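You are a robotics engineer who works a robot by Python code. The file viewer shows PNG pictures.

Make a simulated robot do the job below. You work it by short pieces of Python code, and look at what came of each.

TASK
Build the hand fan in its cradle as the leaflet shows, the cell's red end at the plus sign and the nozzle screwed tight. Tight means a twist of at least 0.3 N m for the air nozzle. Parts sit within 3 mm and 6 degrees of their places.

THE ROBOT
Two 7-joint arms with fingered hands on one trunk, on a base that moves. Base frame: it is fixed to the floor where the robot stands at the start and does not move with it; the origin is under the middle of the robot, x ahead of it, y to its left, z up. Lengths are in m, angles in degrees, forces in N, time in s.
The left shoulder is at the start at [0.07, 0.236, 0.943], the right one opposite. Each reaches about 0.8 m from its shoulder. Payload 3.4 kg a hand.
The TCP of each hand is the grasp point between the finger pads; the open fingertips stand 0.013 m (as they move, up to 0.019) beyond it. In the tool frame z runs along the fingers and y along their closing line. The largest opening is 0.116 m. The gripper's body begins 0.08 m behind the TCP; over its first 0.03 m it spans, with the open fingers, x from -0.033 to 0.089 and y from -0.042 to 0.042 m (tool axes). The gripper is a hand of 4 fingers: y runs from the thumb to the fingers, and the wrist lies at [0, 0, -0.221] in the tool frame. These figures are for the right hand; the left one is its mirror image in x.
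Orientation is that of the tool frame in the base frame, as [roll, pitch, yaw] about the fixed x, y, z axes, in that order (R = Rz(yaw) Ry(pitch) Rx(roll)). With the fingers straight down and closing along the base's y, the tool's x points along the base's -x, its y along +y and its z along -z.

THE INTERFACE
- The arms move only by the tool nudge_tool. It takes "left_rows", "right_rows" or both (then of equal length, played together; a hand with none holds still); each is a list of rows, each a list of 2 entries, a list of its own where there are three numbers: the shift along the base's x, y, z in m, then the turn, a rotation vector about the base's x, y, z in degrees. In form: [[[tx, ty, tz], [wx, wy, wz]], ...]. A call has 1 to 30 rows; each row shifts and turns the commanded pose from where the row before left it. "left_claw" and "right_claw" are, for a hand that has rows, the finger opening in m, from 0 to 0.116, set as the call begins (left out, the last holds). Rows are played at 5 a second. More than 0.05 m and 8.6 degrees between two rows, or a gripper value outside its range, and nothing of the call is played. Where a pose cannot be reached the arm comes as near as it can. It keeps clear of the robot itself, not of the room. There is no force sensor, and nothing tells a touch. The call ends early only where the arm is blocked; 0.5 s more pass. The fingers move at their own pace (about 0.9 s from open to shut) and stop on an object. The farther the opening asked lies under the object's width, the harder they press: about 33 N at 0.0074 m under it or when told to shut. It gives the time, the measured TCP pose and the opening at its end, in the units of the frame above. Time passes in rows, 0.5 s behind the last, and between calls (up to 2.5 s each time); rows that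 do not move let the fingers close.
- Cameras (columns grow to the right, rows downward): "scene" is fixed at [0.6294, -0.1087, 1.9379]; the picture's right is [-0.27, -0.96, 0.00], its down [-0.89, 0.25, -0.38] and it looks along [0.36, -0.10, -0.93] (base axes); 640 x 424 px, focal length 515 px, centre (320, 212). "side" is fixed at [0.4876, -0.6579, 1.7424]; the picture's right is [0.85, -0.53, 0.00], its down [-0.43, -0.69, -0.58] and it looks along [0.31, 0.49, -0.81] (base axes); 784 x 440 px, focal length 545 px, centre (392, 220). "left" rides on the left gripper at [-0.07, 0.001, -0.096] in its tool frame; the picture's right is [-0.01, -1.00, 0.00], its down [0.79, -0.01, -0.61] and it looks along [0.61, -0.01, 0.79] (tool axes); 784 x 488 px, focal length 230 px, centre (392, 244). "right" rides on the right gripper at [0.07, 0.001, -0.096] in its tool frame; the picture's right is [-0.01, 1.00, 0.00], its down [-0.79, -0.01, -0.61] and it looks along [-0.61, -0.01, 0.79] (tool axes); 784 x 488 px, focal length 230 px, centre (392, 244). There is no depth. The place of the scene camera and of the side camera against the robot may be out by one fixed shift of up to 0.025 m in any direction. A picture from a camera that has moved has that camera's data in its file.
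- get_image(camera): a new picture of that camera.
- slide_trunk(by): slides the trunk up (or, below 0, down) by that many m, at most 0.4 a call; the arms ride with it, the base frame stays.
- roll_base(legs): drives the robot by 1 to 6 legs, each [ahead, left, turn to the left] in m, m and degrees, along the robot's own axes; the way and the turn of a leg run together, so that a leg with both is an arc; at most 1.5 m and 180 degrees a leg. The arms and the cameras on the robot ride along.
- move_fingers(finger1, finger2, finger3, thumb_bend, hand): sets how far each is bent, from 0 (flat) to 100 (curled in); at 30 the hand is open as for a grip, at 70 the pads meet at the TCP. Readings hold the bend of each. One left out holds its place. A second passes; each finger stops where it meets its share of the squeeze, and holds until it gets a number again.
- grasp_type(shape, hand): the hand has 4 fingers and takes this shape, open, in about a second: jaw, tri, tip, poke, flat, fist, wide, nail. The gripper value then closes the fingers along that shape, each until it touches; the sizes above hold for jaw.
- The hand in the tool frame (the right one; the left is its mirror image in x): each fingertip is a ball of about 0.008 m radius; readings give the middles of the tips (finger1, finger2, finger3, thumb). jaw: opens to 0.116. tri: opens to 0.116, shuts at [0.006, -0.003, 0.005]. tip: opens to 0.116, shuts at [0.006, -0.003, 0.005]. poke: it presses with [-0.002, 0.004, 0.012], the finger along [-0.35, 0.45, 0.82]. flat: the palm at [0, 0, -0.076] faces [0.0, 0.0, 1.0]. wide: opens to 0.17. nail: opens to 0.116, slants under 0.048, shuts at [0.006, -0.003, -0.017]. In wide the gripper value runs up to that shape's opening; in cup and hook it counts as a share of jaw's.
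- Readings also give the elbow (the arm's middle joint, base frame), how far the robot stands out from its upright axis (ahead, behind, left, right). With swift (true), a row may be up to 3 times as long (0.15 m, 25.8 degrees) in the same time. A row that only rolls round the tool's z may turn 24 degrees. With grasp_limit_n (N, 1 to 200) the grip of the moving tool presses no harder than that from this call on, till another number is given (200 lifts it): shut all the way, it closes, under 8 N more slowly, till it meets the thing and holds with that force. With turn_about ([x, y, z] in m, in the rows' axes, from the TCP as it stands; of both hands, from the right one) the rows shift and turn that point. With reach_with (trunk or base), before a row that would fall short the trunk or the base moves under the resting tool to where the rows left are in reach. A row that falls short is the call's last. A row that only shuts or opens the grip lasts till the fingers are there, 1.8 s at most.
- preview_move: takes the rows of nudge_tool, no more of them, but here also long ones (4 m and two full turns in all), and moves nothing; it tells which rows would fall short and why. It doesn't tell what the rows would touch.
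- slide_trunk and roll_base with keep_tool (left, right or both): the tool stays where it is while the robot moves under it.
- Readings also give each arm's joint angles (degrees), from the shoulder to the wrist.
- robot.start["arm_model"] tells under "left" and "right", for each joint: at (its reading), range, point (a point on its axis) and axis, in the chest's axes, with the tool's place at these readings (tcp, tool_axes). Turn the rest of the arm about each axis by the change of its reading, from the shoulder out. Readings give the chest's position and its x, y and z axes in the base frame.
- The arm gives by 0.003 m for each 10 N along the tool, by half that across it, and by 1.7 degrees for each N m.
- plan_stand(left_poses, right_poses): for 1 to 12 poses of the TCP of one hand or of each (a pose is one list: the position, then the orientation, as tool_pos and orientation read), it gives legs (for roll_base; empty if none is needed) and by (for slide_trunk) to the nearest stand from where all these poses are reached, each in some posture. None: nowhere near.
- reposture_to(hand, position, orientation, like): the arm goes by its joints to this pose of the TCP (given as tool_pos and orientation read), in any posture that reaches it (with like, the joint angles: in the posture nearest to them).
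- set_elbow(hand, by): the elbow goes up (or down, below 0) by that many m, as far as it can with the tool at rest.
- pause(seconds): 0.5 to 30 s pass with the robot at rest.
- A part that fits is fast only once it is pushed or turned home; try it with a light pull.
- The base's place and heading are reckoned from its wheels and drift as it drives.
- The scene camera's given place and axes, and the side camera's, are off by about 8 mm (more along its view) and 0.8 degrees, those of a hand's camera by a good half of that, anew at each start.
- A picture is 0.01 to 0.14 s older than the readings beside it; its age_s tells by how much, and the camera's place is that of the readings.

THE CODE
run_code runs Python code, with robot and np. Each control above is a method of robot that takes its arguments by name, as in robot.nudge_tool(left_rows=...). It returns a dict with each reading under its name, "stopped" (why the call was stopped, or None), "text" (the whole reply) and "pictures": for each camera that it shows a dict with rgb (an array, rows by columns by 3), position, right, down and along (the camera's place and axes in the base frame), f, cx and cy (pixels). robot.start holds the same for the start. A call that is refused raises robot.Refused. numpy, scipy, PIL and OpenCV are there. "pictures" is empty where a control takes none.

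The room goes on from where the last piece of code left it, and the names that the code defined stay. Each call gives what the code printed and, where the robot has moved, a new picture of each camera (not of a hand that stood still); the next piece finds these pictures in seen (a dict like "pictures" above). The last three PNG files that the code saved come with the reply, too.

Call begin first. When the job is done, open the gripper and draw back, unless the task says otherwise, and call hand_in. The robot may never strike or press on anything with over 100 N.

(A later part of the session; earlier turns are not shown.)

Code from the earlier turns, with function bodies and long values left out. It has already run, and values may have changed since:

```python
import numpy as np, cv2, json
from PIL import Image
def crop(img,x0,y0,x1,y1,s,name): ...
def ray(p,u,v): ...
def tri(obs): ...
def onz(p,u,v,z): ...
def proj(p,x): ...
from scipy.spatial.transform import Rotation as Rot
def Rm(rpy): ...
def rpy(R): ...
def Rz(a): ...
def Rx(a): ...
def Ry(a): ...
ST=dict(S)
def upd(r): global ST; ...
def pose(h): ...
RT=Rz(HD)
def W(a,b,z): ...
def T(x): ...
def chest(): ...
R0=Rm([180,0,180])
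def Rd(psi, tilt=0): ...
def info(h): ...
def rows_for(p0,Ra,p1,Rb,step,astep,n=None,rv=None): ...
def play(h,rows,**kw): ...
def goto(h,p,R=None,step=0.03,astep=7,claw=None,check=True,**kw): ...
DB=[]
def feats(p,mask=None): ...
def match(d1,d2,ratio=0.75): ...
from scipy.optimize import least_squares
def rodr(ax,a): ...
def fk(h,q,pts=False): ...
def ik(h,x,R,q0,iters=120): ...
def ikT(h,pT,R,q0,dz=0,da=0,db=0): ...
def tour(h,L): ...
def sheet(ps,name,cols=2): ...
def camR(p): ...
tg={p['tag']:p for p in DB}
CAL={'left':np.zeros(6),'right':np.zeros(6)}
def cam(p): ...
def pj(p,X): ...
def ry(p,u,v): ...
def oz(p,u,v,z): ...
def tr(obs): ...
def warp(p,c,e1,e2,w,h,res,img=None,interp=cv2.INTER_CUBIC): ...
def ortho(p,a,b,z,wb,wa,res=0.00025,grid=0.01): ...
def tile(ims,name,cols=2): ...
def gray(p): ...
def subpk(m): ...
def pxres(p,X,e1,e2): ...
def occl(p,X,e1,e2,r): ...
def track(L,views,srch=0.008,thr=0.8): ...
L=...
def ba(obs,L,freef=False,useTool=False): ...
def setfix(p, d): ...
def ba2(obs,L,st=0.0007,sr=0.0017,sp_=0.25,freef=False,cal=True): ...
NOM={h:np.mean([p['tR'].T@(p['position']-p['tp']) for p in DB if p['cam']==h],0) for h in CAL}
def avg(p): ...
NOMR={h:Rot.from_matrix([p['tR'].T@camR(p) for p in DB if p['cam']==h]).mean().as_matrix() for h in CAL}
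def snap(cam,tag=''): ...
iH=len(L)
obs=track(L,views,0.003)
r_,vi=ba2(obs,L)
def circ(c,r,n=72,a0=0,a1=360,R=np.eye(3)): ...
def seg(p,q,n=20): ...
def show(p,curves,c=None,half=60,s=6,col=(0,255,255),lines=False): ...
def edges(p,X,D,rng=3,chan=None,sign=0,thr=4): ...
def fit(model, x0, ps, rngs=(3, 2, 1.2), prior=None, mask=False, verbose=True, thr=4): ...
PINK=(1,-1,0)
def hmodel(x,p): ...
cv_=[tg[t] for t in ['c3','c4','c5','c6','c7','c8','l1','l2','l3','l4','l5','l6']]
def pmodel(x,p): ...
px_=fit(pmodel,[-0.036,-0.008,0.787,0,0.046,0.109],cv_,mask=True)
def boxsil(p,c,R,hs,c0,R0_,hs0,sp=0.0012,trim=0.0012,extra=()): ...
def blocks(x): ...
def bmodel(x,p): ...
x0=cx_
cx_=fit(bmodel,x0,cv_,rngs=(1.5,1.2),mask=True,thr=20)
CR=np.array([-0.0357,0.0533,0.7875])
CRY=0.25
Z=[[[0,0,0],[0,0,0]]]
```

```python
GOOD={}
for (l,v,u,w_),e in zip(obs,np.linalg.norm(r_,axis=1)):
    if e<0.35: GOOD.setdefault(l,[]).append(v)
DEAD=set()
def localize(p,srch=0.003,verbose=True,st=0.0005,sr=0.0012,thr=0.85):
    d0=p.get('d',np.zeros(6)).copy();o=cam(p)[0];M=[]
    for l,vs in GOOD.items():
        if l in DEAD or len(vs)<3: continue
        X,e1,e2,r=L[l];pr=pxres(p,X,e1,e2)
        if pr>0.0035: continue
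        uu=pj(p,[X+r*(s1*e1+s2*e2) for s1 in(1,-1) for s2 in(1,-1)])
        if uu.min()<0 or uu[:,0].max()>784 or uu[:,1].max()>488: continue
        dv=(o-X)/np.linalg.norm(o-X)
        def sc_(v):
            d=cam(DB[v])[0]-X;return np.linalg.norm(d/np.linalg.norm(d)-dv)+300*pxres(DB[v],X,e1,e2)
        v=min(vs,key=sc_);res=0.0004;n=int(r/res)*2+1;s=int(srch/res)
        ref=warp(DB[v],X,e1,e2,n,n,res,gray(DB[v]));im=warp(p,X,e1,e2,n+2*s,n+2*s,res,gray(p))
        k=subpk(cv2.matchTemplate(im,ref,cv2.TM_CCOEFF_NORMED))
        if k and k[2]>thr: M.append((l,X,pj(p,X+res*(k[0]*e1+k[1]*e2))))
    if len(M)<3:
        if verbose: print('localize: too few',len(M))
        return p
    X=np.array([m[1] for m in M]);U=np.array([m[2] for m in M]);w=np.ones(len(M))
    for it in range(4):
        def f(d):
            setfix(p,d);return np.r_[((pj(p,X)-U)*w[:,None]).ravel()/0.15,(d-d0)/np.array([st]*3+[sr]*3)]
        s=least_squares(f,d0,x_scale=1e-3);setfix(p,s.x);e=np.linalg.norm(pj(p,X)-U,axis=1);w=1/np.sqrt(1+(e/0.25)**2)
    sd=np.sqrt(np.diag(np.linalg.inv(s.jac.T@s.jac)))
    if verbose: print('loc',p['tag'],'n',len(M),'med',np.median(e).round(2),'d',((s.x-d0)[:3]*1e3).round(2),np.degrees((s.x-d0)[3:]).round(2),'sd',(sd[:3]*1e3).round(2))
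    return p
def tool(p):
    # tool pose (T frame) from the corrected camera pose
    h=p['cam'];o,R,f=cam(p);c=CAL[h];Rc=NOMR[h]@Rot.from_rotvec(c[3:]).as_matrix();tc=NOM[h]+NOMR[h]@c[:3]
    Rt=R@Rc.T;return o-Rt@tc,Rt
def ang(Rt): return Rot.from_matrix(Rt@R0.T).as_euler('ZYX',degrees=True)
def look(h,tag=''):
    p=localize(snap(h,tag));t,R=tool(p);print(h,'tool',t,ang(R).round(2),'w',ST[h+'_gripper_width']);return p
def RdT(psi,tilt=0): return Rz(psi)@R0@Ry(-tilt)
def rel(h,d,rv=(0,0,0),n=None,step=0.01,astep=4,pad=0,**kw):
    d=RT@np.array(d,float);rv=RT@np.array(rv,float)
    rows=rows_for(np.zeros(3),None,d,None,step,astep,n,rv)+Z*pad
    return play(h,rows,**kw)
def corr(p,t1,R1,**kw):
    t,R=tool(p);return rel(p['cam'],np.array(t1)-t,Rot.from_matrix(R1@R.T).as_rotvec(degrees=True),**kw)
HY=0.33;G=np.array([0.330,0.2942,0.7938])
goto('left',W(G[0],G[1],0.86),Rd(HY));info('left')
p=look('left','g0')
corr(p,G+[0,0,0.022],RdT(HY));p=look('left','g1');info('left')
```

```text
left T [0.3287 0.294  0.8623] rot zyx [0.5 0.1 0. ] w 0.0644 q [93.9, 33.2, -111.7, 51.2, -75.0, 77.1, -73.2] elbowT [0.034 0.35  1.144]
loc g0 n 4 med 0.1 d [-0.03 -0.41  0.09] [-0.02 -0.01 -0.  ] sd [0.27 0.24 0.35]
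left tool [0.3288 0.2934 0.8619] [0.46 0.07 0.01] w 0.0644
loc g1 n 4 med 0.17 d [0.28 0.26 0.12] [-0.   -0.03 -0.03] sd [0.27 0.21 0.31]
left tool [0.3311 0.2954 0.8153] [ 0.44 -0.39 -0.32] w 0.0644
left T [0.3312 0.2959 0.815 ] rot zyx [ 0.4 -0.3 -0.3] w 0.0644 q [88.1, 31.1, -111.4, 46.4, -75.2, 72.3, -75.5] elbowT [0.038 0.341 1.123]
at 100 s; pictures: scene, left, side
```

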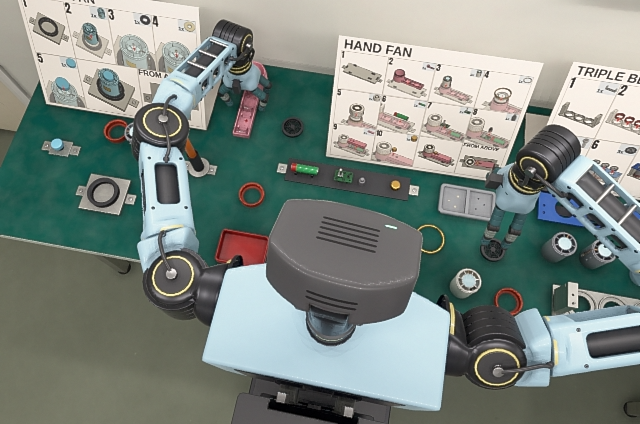

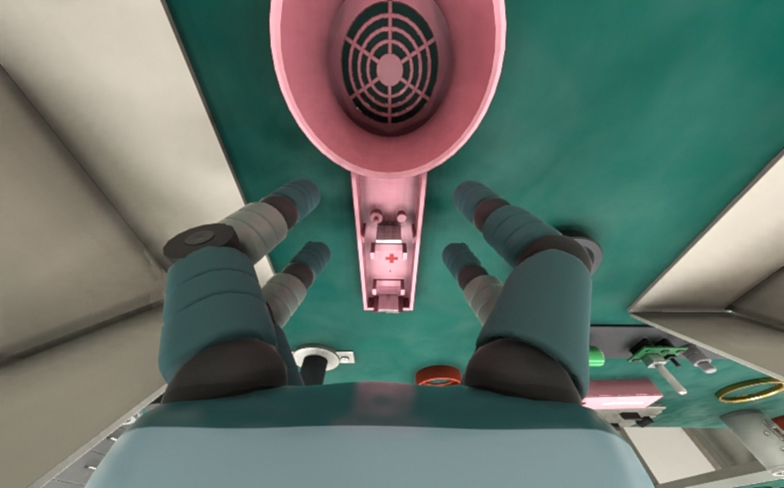

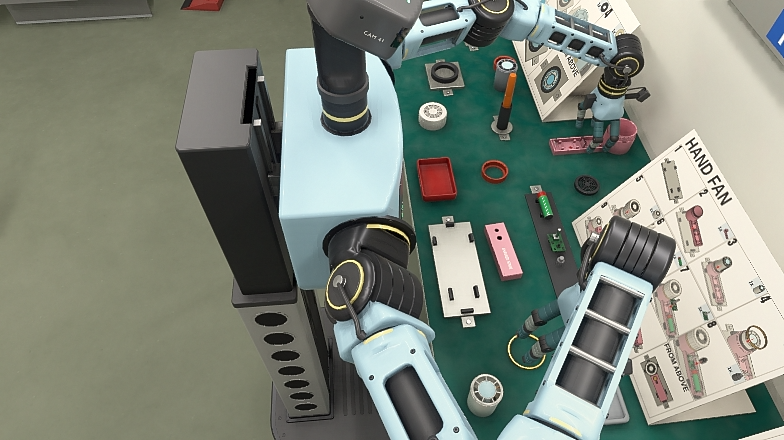

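```python
corr(p,G+[0,0,0.001],RdT(HY),step=0.007,pad=1);p=look('left','g2');info('left')
Image.fromarray(p['rgb']).resize((1568,976),Image.BICUBIC).save('a.png')
```

```text
loc g2 n 4 med 0.17 d [-0.17  0.07  0.77] [-0.01  0.02 -0.03] sd [0.28 0.19 0.28]
left tool [0.3305 0.2936 0.794 ] [ 0.5  -0.1   0.27] w 0.0644
left T [0.3314 0.294  0.7943] rot zyx [ 0.5 -0.1  0.3] w 0.0644 q [85.5, 29.2, -111.4, 43.6, -75.5, 70.9, -76.2] elbowT [0.04  0.329 1.11 ]
at 101 s; pictures: scene, left, side, a.png
```

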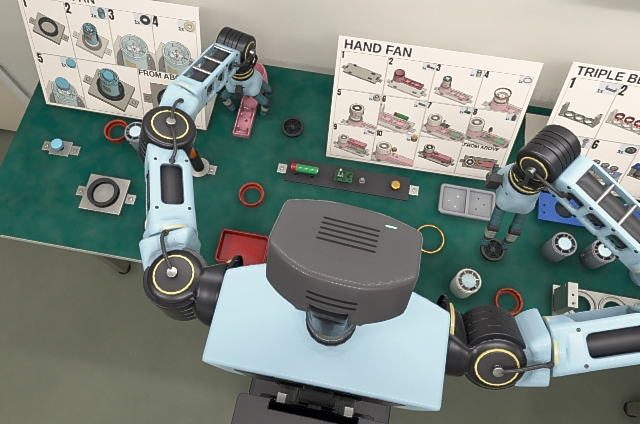

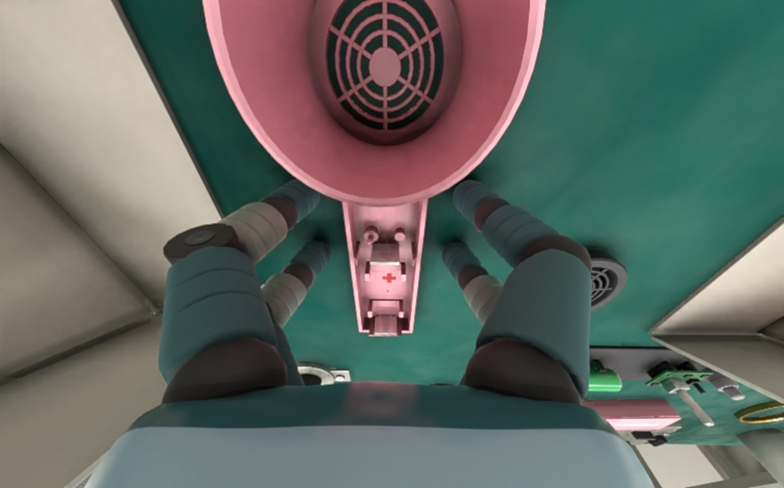

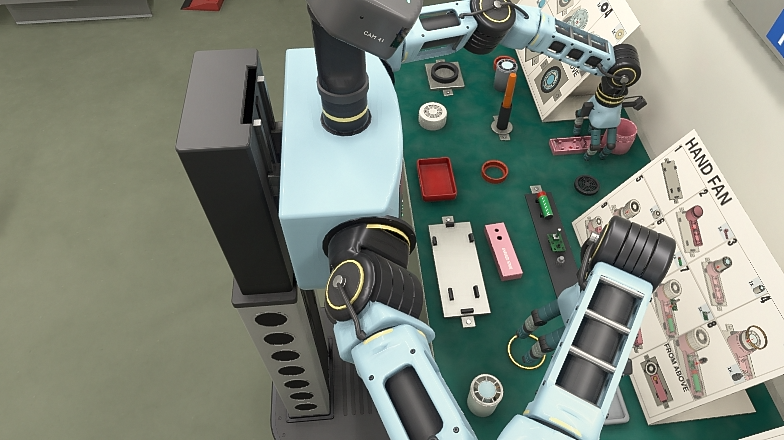

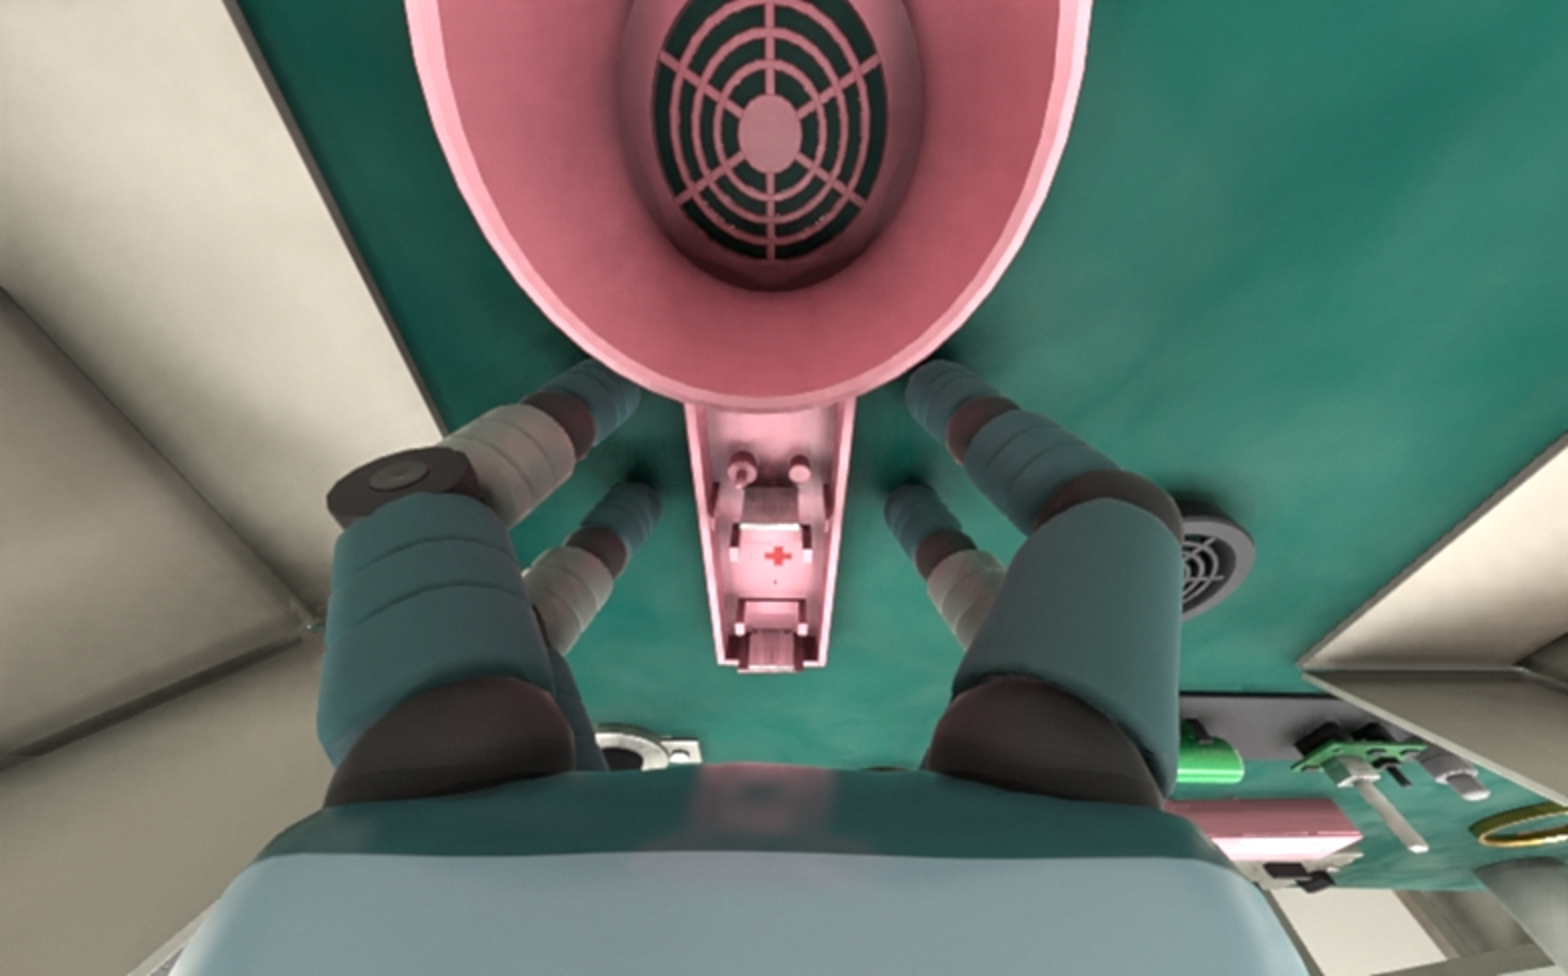

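```python
r=play('left',Z*6,left_claw=0.0,grasp_limit_n=15);print(ST['left_gripper_width'],ST['left_fingertips'])
p3=snap('left','g3')
rel('left',[0,0,0.03],step=0.006);info('left');print(ST['left_fingertips'])
p4=snap('left','g4')
tile([cv2.resize(q['rgb'][0:380,190:590],None,fx=2,fy=2,interpolation=cv2.INTER_CUBIC) for q in(p3,p4)],'a.png')
```

```text
0.0353 [[-0.0185, 0.0255, 0.0053], [0.0189, 0.0244, 0.0044], [0.0187, -0.0254, 0.0049], [-0.0189, -0.0253, 0.0044]]
left T [0.3288 0.2943 0.8228] rot zyx [ 0.5 -0.1  0.3] w 0.0353 q [89.2, 31.6, -111.2, 48.0, -76.0, 73.5, -74.3] elbowT [0.036 0.343 1.124]
[[-0.0185, 0.0255, 0.0053], [0.0189, 0.0244, 0.0044], [0.0187, -0.0254, 0.0049], [-0.0189, -0.0253, 0.0044]]
at 106 s; pictures: scene, left, side, a.png
```

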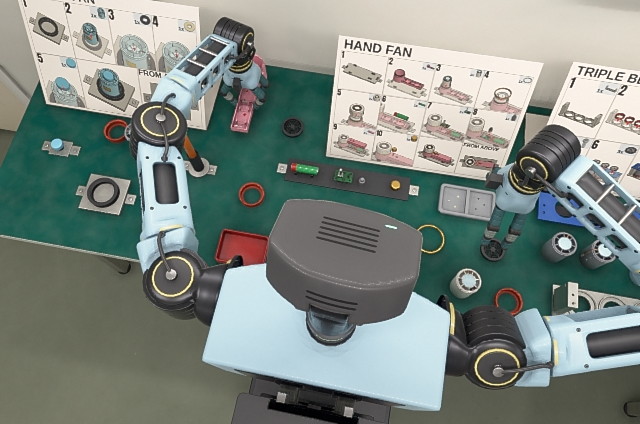

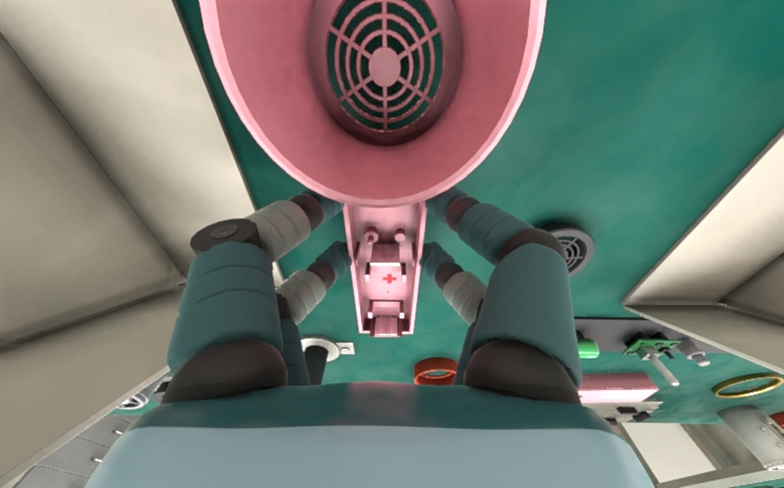

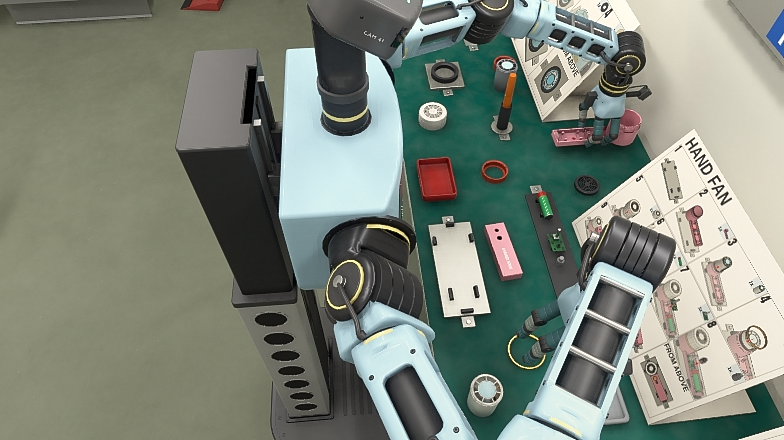

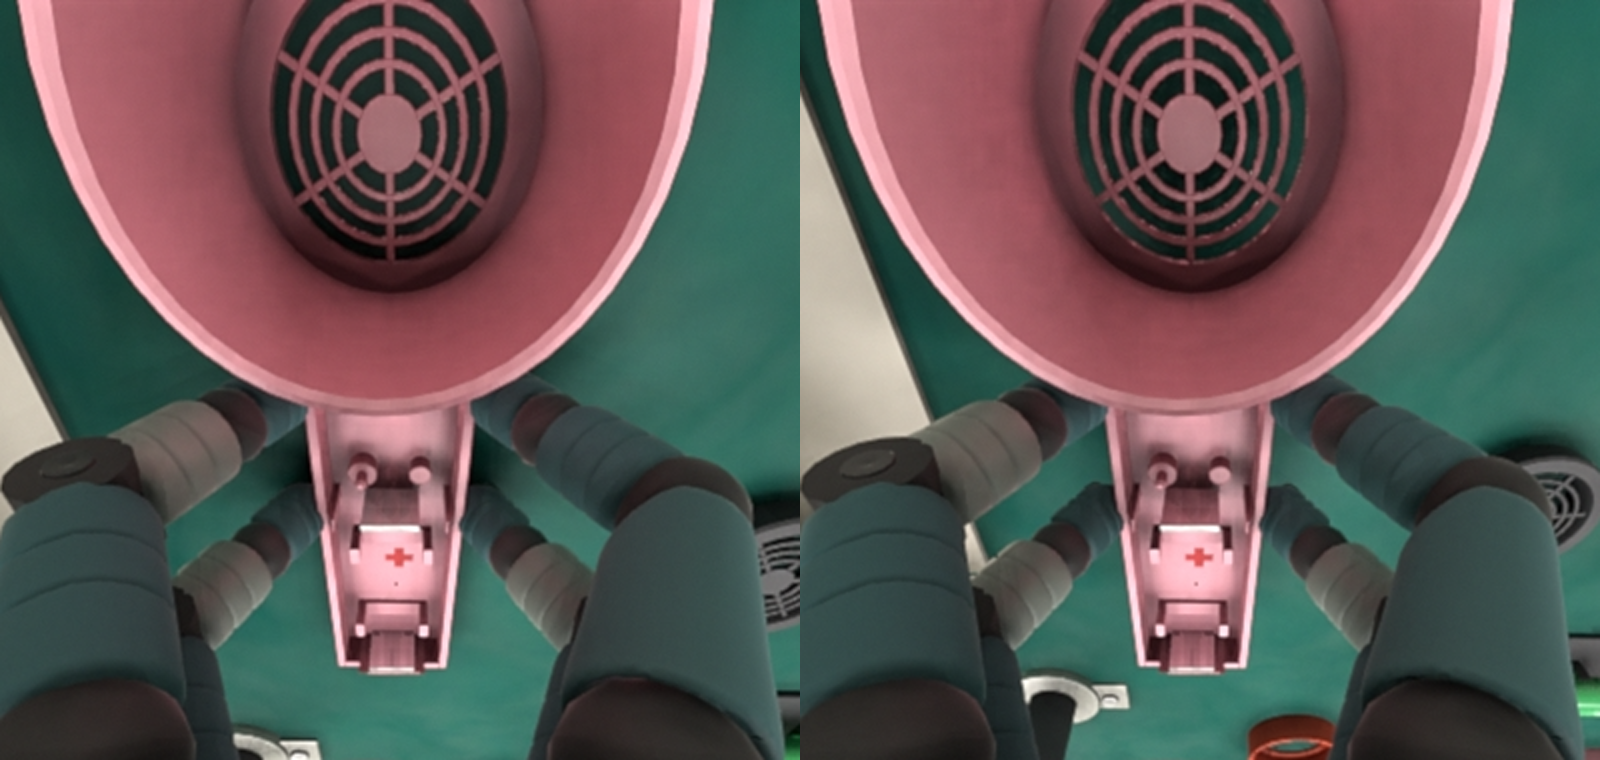

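```python
DEAD|=set(range(iH,iH+8))
t2,R2=tool(tg['g2']);Hc=np.array([0.3976,0.2946,0.780]);HR=Rz(0.33)
Hin=(R2.T@(Hc-t2),R2.T@HR);print(Hin[0])
goto('left',W(0.31,0.28,0.90),Rd(0),step=0.015)
goto('left',W(0.19,0.22,0.90),Rd(10),step=0.02)
r=upd(robot.slide_trunk(by=0.08,keep_tool='left'));info('left')
goto('left',W(0.08,0.14,0.90),Rd(50),step=0.02,astep=5)
Rt=Rz(90+CRY)@Hin[1].T;tt=CR-Rt@Hin[0];print(tt,ang(Rt))
goto('left',W(tt[0],tt[1],0.85),RT@Rt,step=0.02,astep=5);info('left')
p=look('left','k0')
```

```text
[-0.0671  0.0003  0.0141]
left T [0.19   0.2227 0.9003] rot zyx [ 9.7 -0.1 -0.1] w 0.0353 q [100.3, 50.3, -119.9, 101.6, -87.8, 67.1, -30.6] elbowT [-0.018  0.418  1.238]
[-0.0348 -0.0138  0.8015] [90.4219 -0.0974  0.268 ]
left T [-0.0352 -0.0126  0.8497] rot zyx [90.5  0.2 -0. ] w 0.0356 q [83.5, 12.9, -115.1, 122.0, -110.5, 71.3, 115.0] elbowT [0.057 0.257 1.177]
loc k0 n 23 med 0.1 d [ 0.42 -0.28 -0.44] [ 0.03  0.03 -0.14] sd [0.1  0.09 0.16]
left tool [-0.0339 -0.0134  0.849 ] [90.36  0.08  0.  ] w 0.0356
at 116 s; pictures: scene, right, left, side
```

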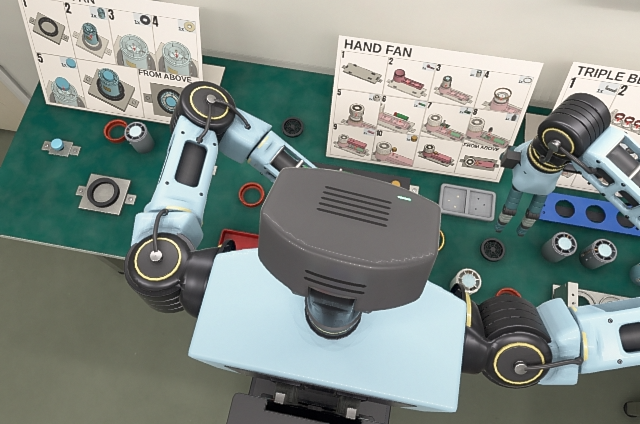

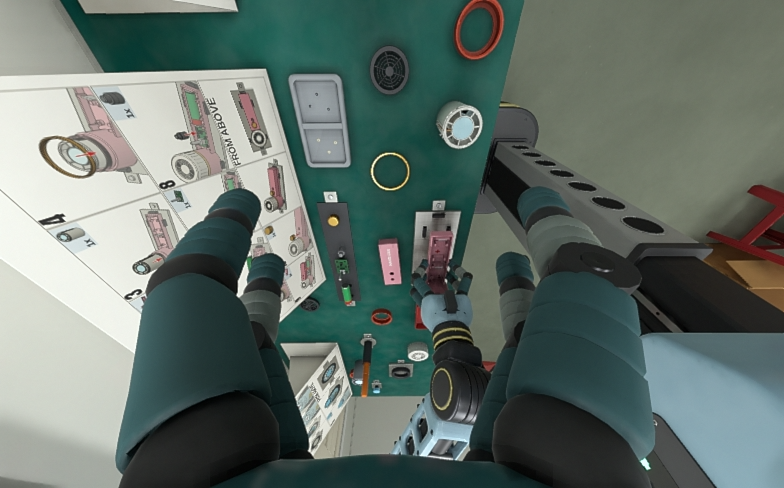

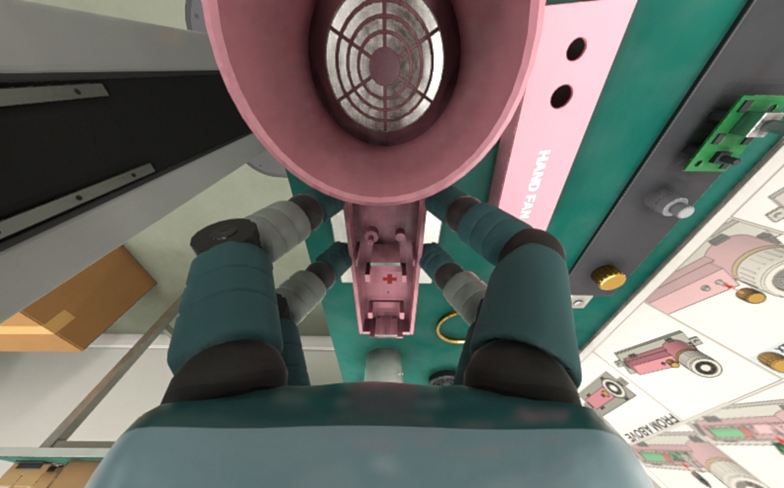

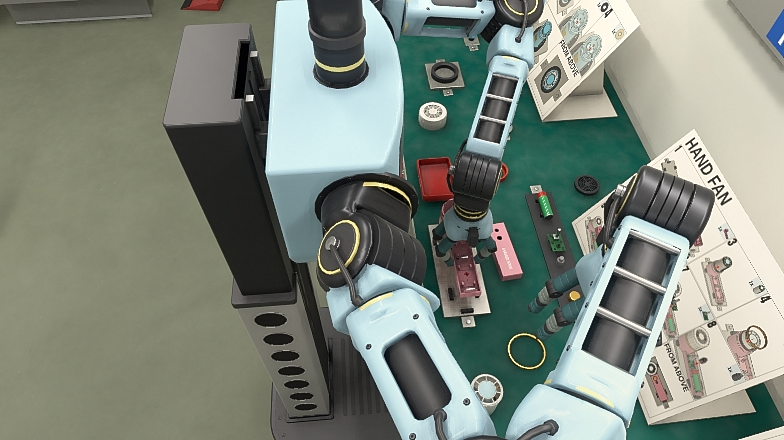

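```python
def hous(c,R,p,c0,ro,rg):
    oc=(cam(p)[0]-c0)@R;out=[]
    out.append((*circ(c+R@[0,0,0.0548],ro,50,100,260,R),))
    out.append((*circ(c+R@[0,0,0.002],rg,40,0,360,R),))
    for s in(1,-1): out.append((*seg(c+R@[-0.156,s*0.0208,0.0137],c+R@[-0.10,s*0.0208,0.0137],25),PINK))
    for s in(1,-1): out.append((*seg(c+R@[-0.075,s*0.0208,0.0137],c+R@[-0.06,s*0.0208,0.0137],8),PINK))
    return out
xx=fit(lambda x,p:hous(Hc,HR,p,Hc,x[0],x[1]),[0.0298,0.0045],[tg['g2'],tg['g1'],tg['g0']],rngs=(4,2,1.5))
def fith(p,c0,R0h):
    x=fit(lambda x,q:hous(c0+x[:3],Rot.from_rotvec(x[3:]).as_matrix()@R0h,q,c0,*xx),np.zeros(6),[p],rngs=(3,2,1.5),prior=[0.001]*3+[0.01]*3)
    return c0+x[:3],Rot.from_rotvec(x[3:]).as_matrix()@R0h
c,R=fith(tg['g2'],Hc,HR)
t,Rk=tool(tg['k0']);c,R=fith(tg['k0'],t+Rk@Hin[0],Rk@Hin[1])
im1=show(tg['k0'],hous(c,R,tg['k0'],c,*xx),c=(390,190),half=(190,190),s=3)
tile([im1],'a.png',1)
corr(tg['k0'],tt+[0,0,0.013],Rt,step=0.008,pad=1);p=look('left','k1')
tour('right',[(0.02,-0.22,0.95,90,5,''),(-0.02,-0.16,0.87,90,10,'')]);q=look('right','o0')
```

```text
fit [0.0301 0.0059] n 450 med 0.349
fit [ 0.0005  0.0001  0.0002 -0.0011 -0.0071 -0.0001] n 162 med 0.188
fit [-0.0003  0.0006 -0.0003  0.0082  0.0006  0.0041] n 150 med 0.256
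loc k1 n 12 med 0.14 d [0.06 0.75 0.46] [0.01 0.01 0.01] sd [0.13 0.11 0.13]
left tool [-0.0341 -0.014   0.8144] [90.71 -0.02  0.16] w 0.0356
right T [ 0.0206 -0.2205  0.9495] rot zyx [90.2 -4.7 -0. ] w 0.1157 q [110.4, 72.5, -123.0, 142.8, -95.5, 72.6, 68.2] elbowT [-0.114 -0.506  1.243]
right T [-0.0206 -0.1583  0.8686] rot zyx [90.  -9.7  0.1] w 0.1157 q [89.3, 59.7, -124.3, 142.3, -118.6, 60.1, 87.1] elbowT [-0.061 -0.472  1.208]
loc o0 n 20 med 0.24 d [-0.64 -0.29  0.36] [-0.04  0.06 -0.05] sd [0.17 0.17 0.18]
right tool [-0.0214 -0.1577  0.8693] [89.94 -9.73  0.15] w 0.1157
at 121 s; pictures: scene, right, left, side, a.png
```

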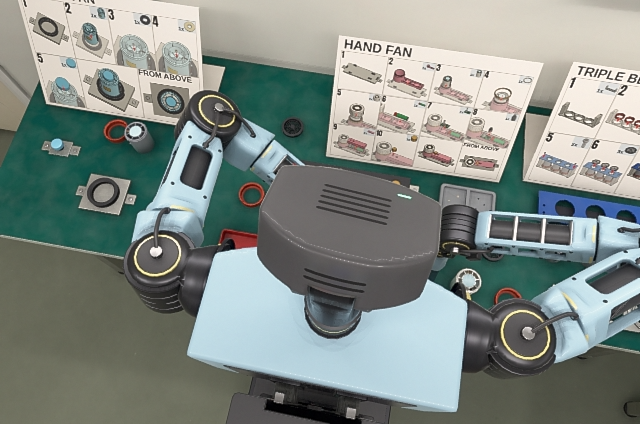

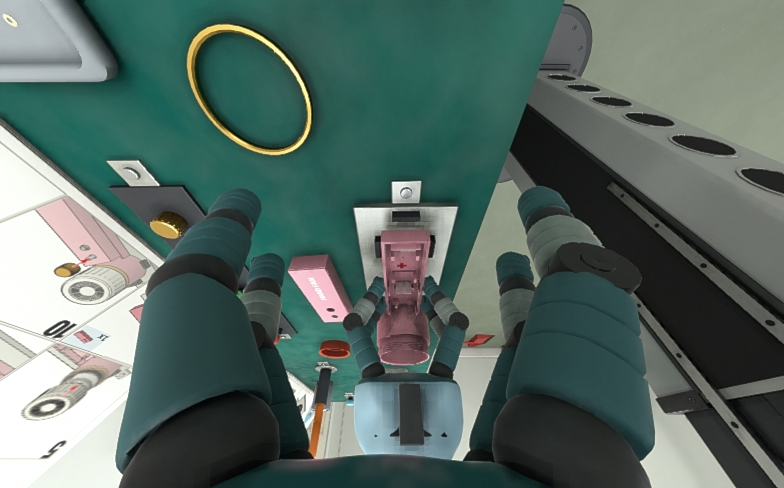

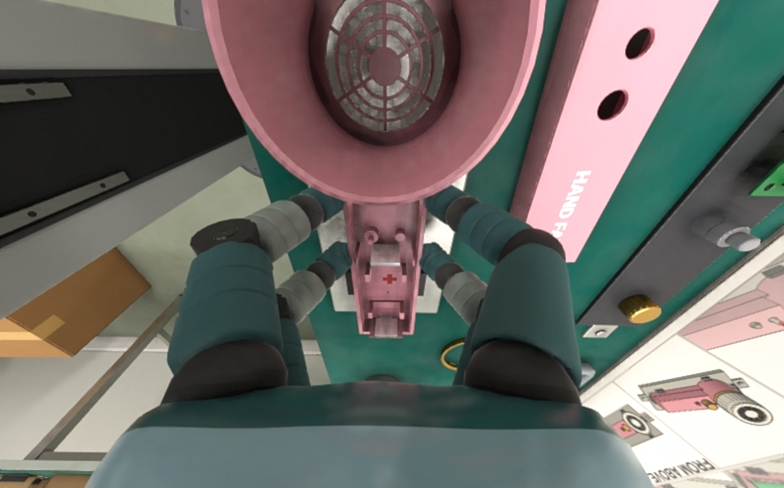

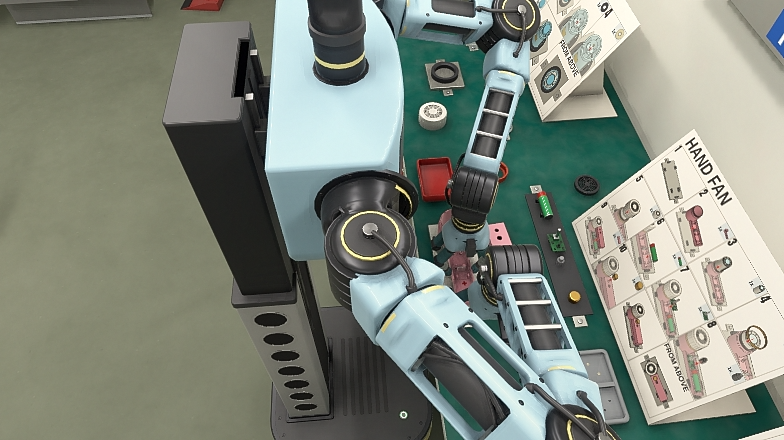

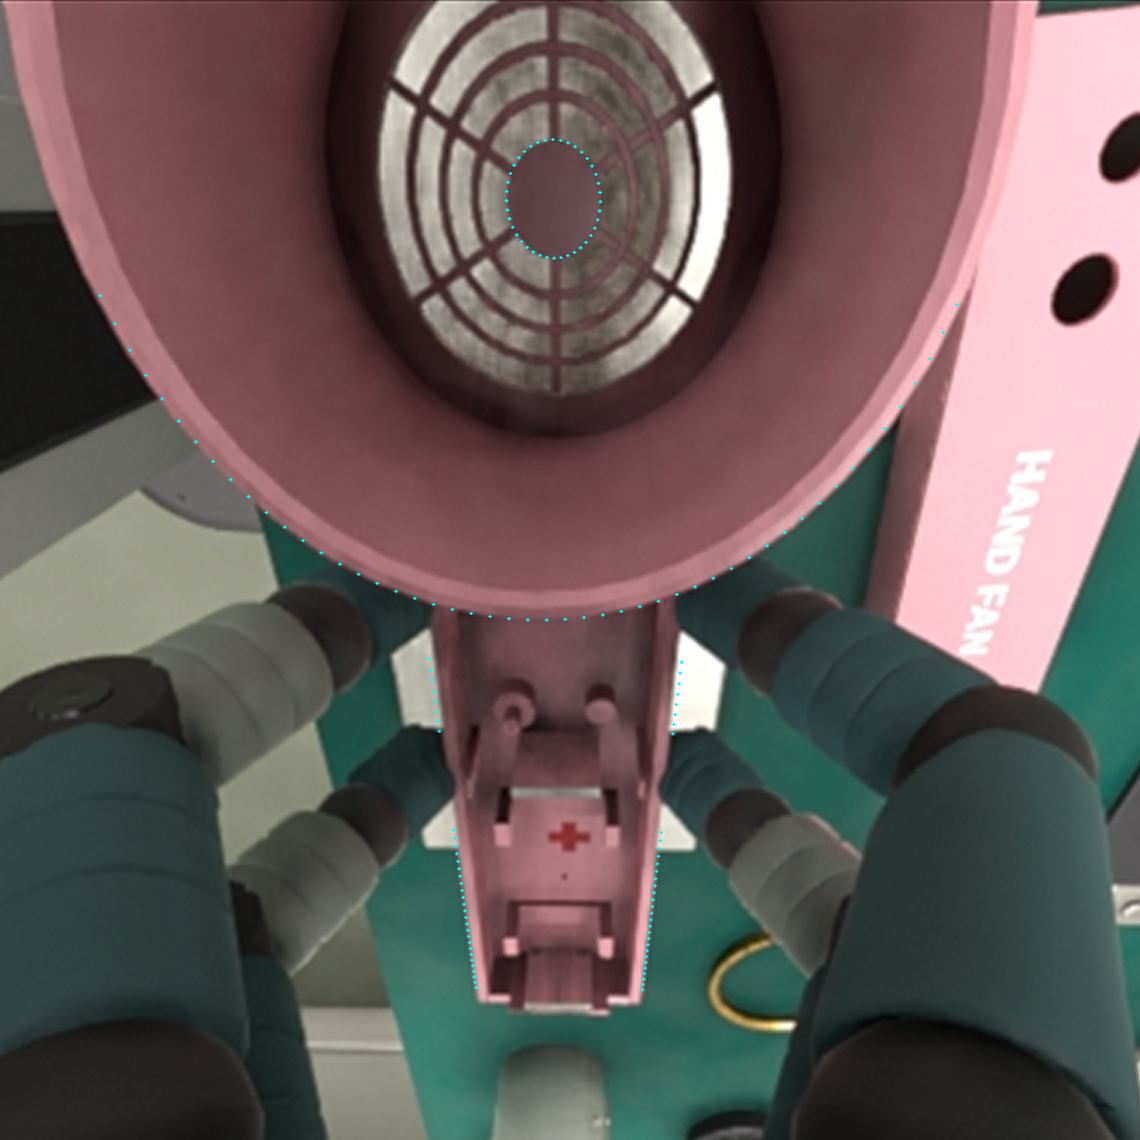

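```python
def hwire(c,R):
    out=[circ(c+R@[0,0,0.0548],0.0301,40,0,360,R),circ(c,0.033,30,0,360,R)]
    for z in(0,0.0137):
        for s in(1,-1): out.append(seg(c+R@[-0.158,s*0.020,z],c+R@[-0.03,s*0.020,z],30))
        out.append(seg(c+R@[-0.158,-0.02,z],c+R@[-0.158,0.02,z],12))
    return out
t,Rk=tool(tg['k1']);c=t+Rk@Hin[0];R=Rk@Hin[1];print(c,Rot.from_matrix(R).as_euler('ZYX',degrees=True),c+R@[-0.158,0,0],CR+Rz(90.25)@[-0.158,0,0])
q=tg['o0']
tile([show(q,hwire(c,R)+bmodel(cx_,q),c=(405,280),half=(65,100),s=6),show(q,[],c=(405,280),half=(65,100),s=6)],'a.png')
```

```text
[-0.0353  0.0531  0.8003] [90.5332  0.0786 -0.1132] [-0.0338 -0.1049  0.8005] [-0.035  -0.1047  0.7875]
at 121 s; pictures: a.png
```

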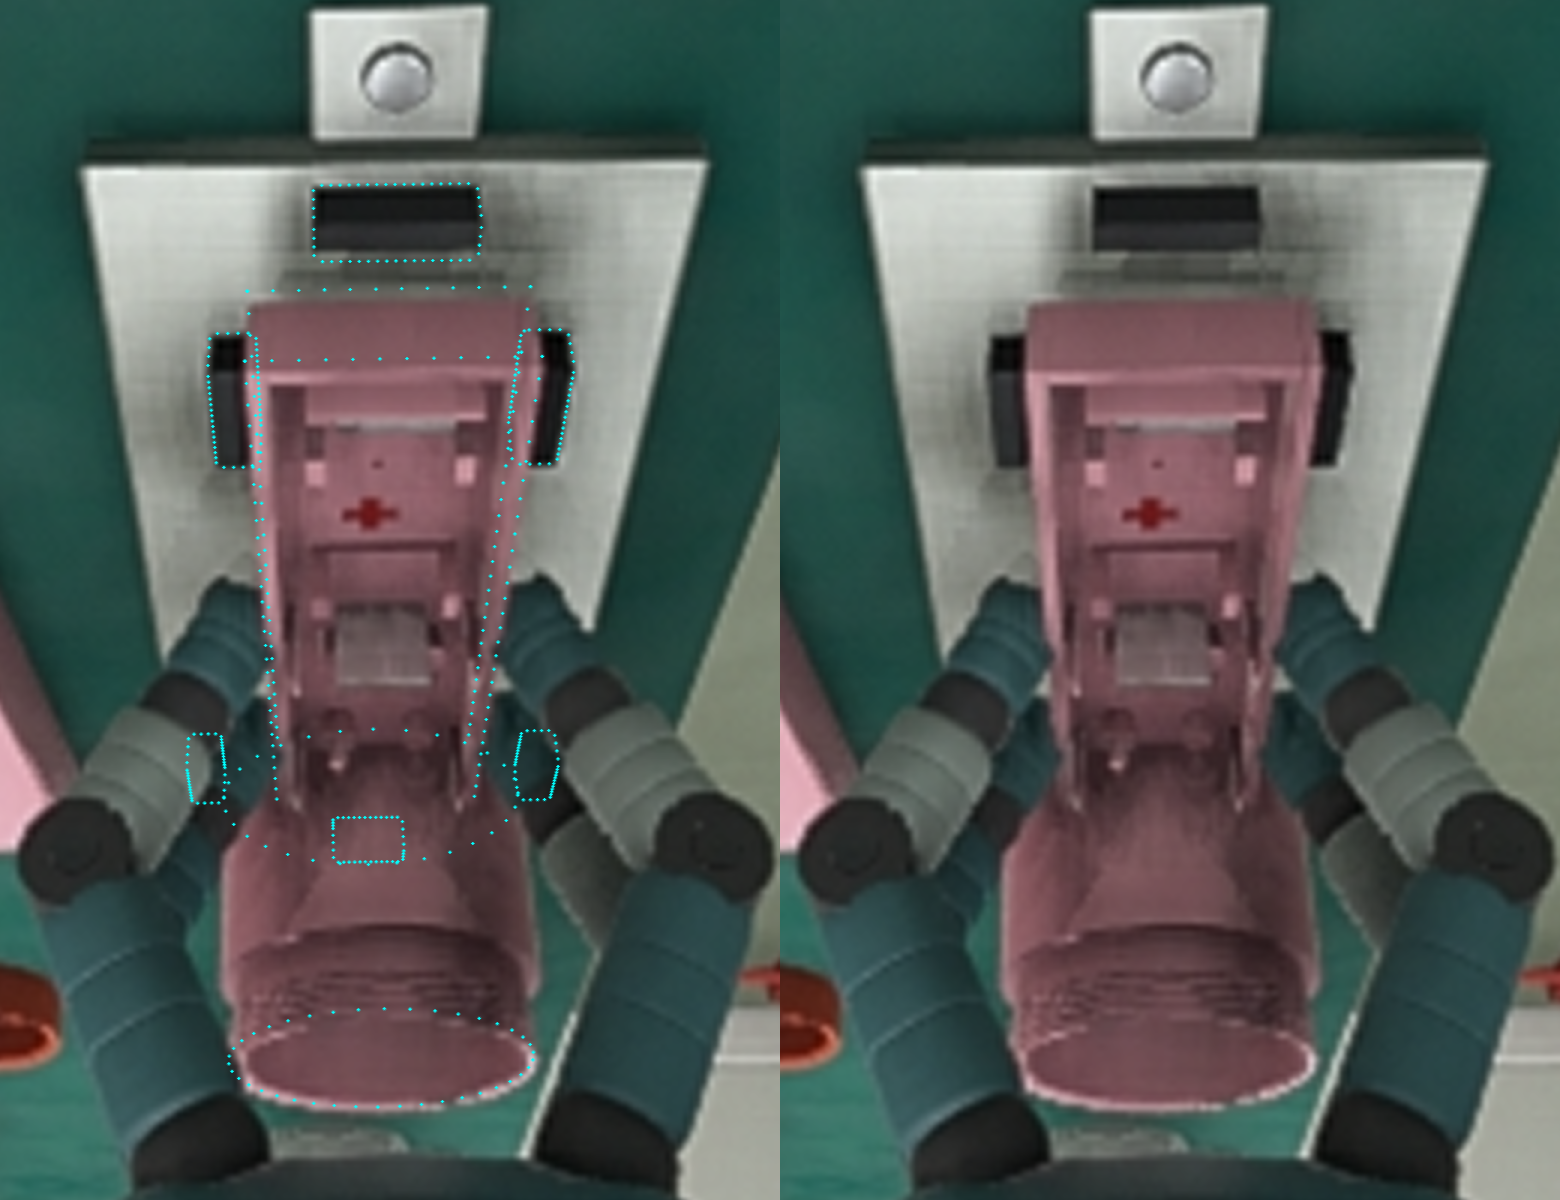

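```python
GR=(0.3,0.59,0.11)
def hshape(c,R,p,c0,R0h,w,ln,hb,ro,zr,rim=(0,360)):
    # c = cup centre at handle-top height
    oc=(cam(p)[0]-c0)@R0h;out=[(*circ(c+R@[0,0,zr],ro,60,*rim,R),GR)]
    for s in(1,-1):
        z=0 if s*oc[1]<0.02 else -hb
        out.append((*seg(c+R@[-0.155,s*w,z],c+R@[-0.10,s*w,z],25),GR))
        out.append((*seg(c+R@[-0.075,s*w,z],c+R@[-0.06,s*w,z],8),GR))
    if oc[0]<-0.158: out.append((*seg(c+R@[-ln,-0.017,-hb],c+R@[-ln,0.017,-hb],20),GR))
    out.append((*seg(c+R@[-ln,-0.018,0],c+R@[-ln,-0.012,0],6),GR));out.append((*seg(c+R@[-ln,0.018,0],c+R@[-ln,0.012,0],6),GR))
    return out
c0=np.array([0.3976,0.2946,0.7937])
sh=fit(lambda x,p:hshape(x[:3],Rz(x[3]),p,c0,HR,*x[4:]),[*c0,0.33,0.0203,0.158,0.013,0.0301,0.0411],[tg[t] for t in['h0','h1','h2','h3','l9','l8','g0','l7','l6']],rngs=(1.5,1.2),mask=True)
print(sh*1e3)
p=look('left','k2');q=tg['o0']
t,Rk=tool(p);c1=t+Rk@Hin[0]+[0,0,0.0137];R1=Rk@Hin[1]
def fitH(ps,c1,R1):
    x=fit(lambda x,p:hshape(c1+x[:3],Rot.from_rotvec(x[3:]).as_matrix()@R1,p,c1,R1,*sh[4:],rim=(100,260) if p['cam']=='left' else(-80,80)),np.zeros(6),ps,rngs=(3,2,1.2),prior=[0.002]*3+[0.02]*3)
    c=c1+x[:3];R=Rot.from_rotvec(x[3:]).as_matrix()@R1
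    print('cup',c,'end',c+R@[-0.158,0,0],Rot.from_matrix(R).as_euler('ZYX',degrees=True));return c,R
c,R=fitH([p,q],c1,R1)
tile([show(q,hshape(c,R,q,c1,R1,*sh[4:]),c=(405,280),half=(65,100),s=6),show(p,hshape(c,R,p,c1,R1,*sh[4:]),c=(385,260),half=(65,100),s=6)],'a.png')
```

```text
fit [0.3978 0.2947 0.7932 0.3372 0.0203 0.1586 0.0132 0.0303 0.0421] n 979 med 0.12
[397.7906 294.6954 793.1767 337.2008  20.2888 158.5924  13.1922  30.3266  42.0817]
loc k2 n 13 med 0.16 d [-0.01  0.76  0.35] [-0.   -0.01  0.01] sd [0.13 0.11 0.14]
left tool [-0.0346 -0.0139  0.8143] [90.7   0.01  0.13] w 0.0356
fit [-0.0001  0.0013 -0.0003  0.0029 -0.0021  0.0021] n 242 med 0.214
cup [-0.0359  0.0544  0.8135] end [-0.0341 -0.1036  0.8134] [90.6464 -0.0571 -0.2584]
at 121 s; pictures: a.png
```

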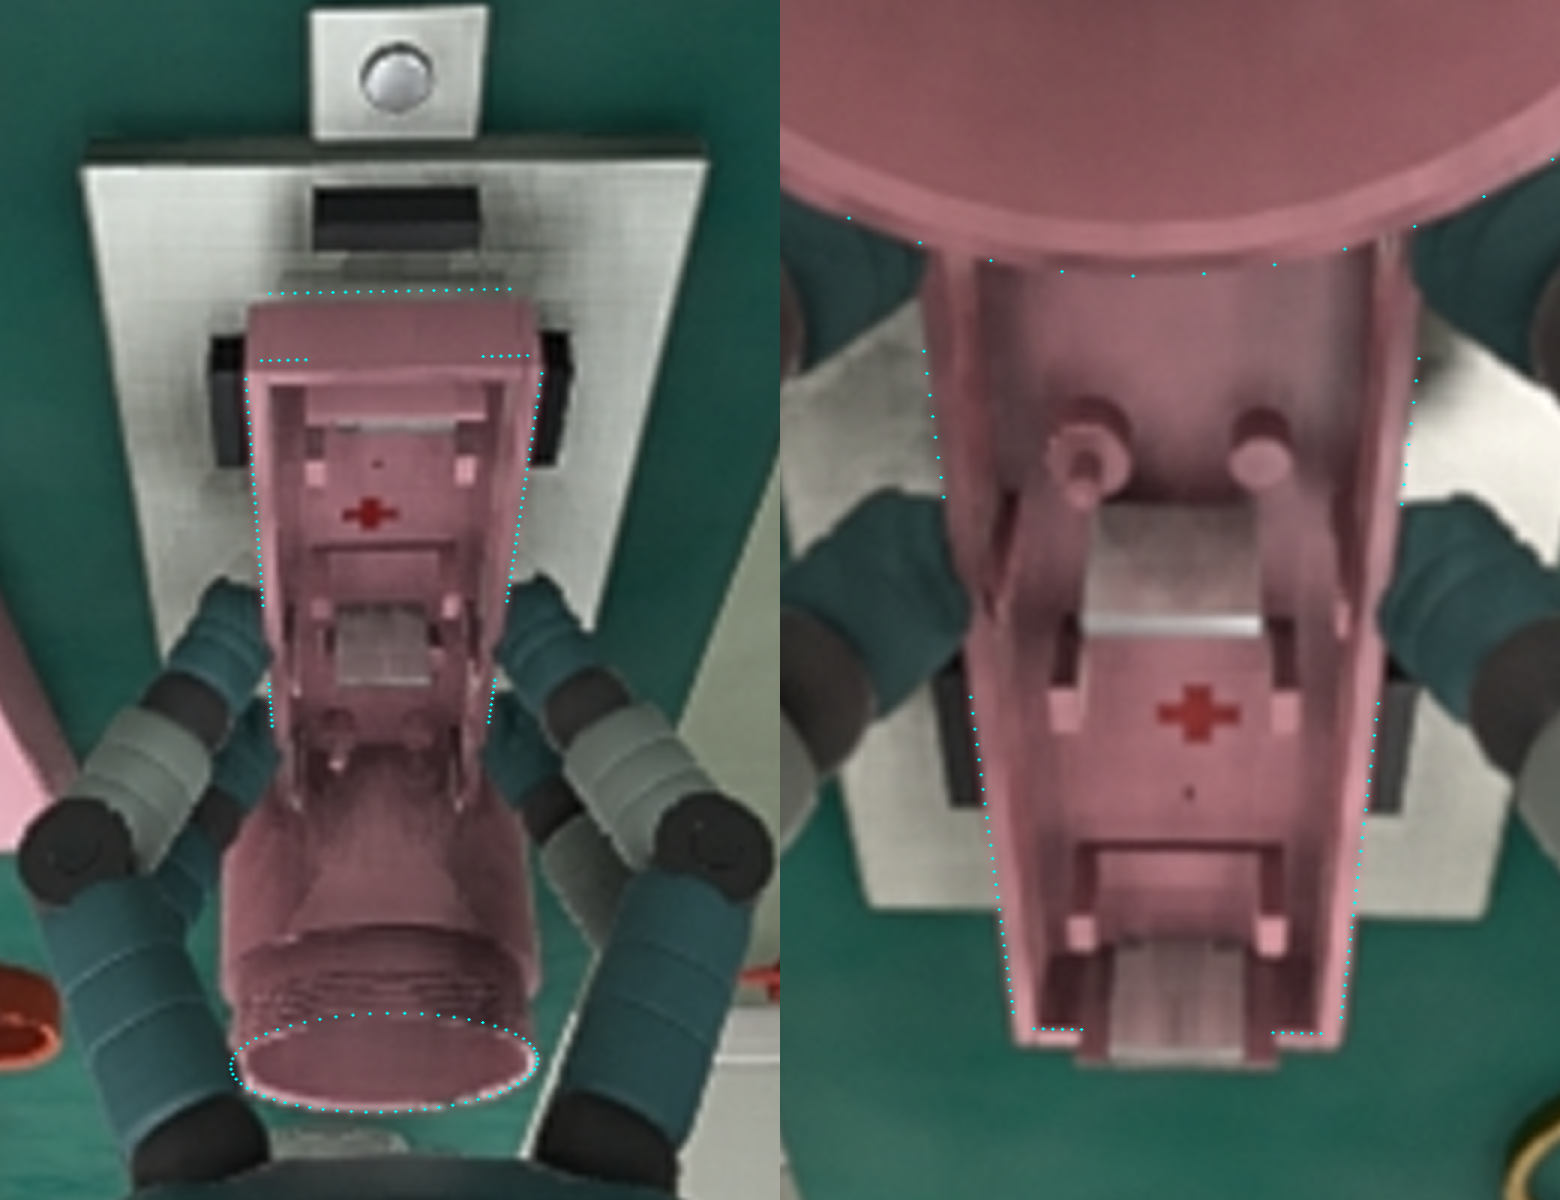

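```python
c1b=c1+[0,0.0005,-0.001];R1b=Rx(-1.3)@R1
c,R=fitH([p,q],c1b,R1b);c,R=fitH([p,q],c,R)
tile([show(q,hshape(c,R,q,c1,R1,*sh[4:]),c=(405,280),half=(65,100),s=6),show(p,hshape(c,R,p,c1,R1,*sh[4:]),c=(385,260),half=(65,100),s=6)],'a.png')
```

```text
fit [ 0.0004  0.0005  0.0006  0.0168 -0.0265 -0.0019] n 268 med 0.241
cup [-0.0353  0.0542  0.8135] end [-0.0342 -0.1038  0.8148] [90.3938  0.4549 -1.6485]
fit [-0.0004  0.0001 -0.0002  0.0071  0.0141  0.0026] n 262 med 0.229
cup [-0.0357  0.0543  0.8133] end [-0.0342 -0.1037  0.8135] [90.5483  0.0408 -0.8429]
at 121 s; pictures: a.png
```

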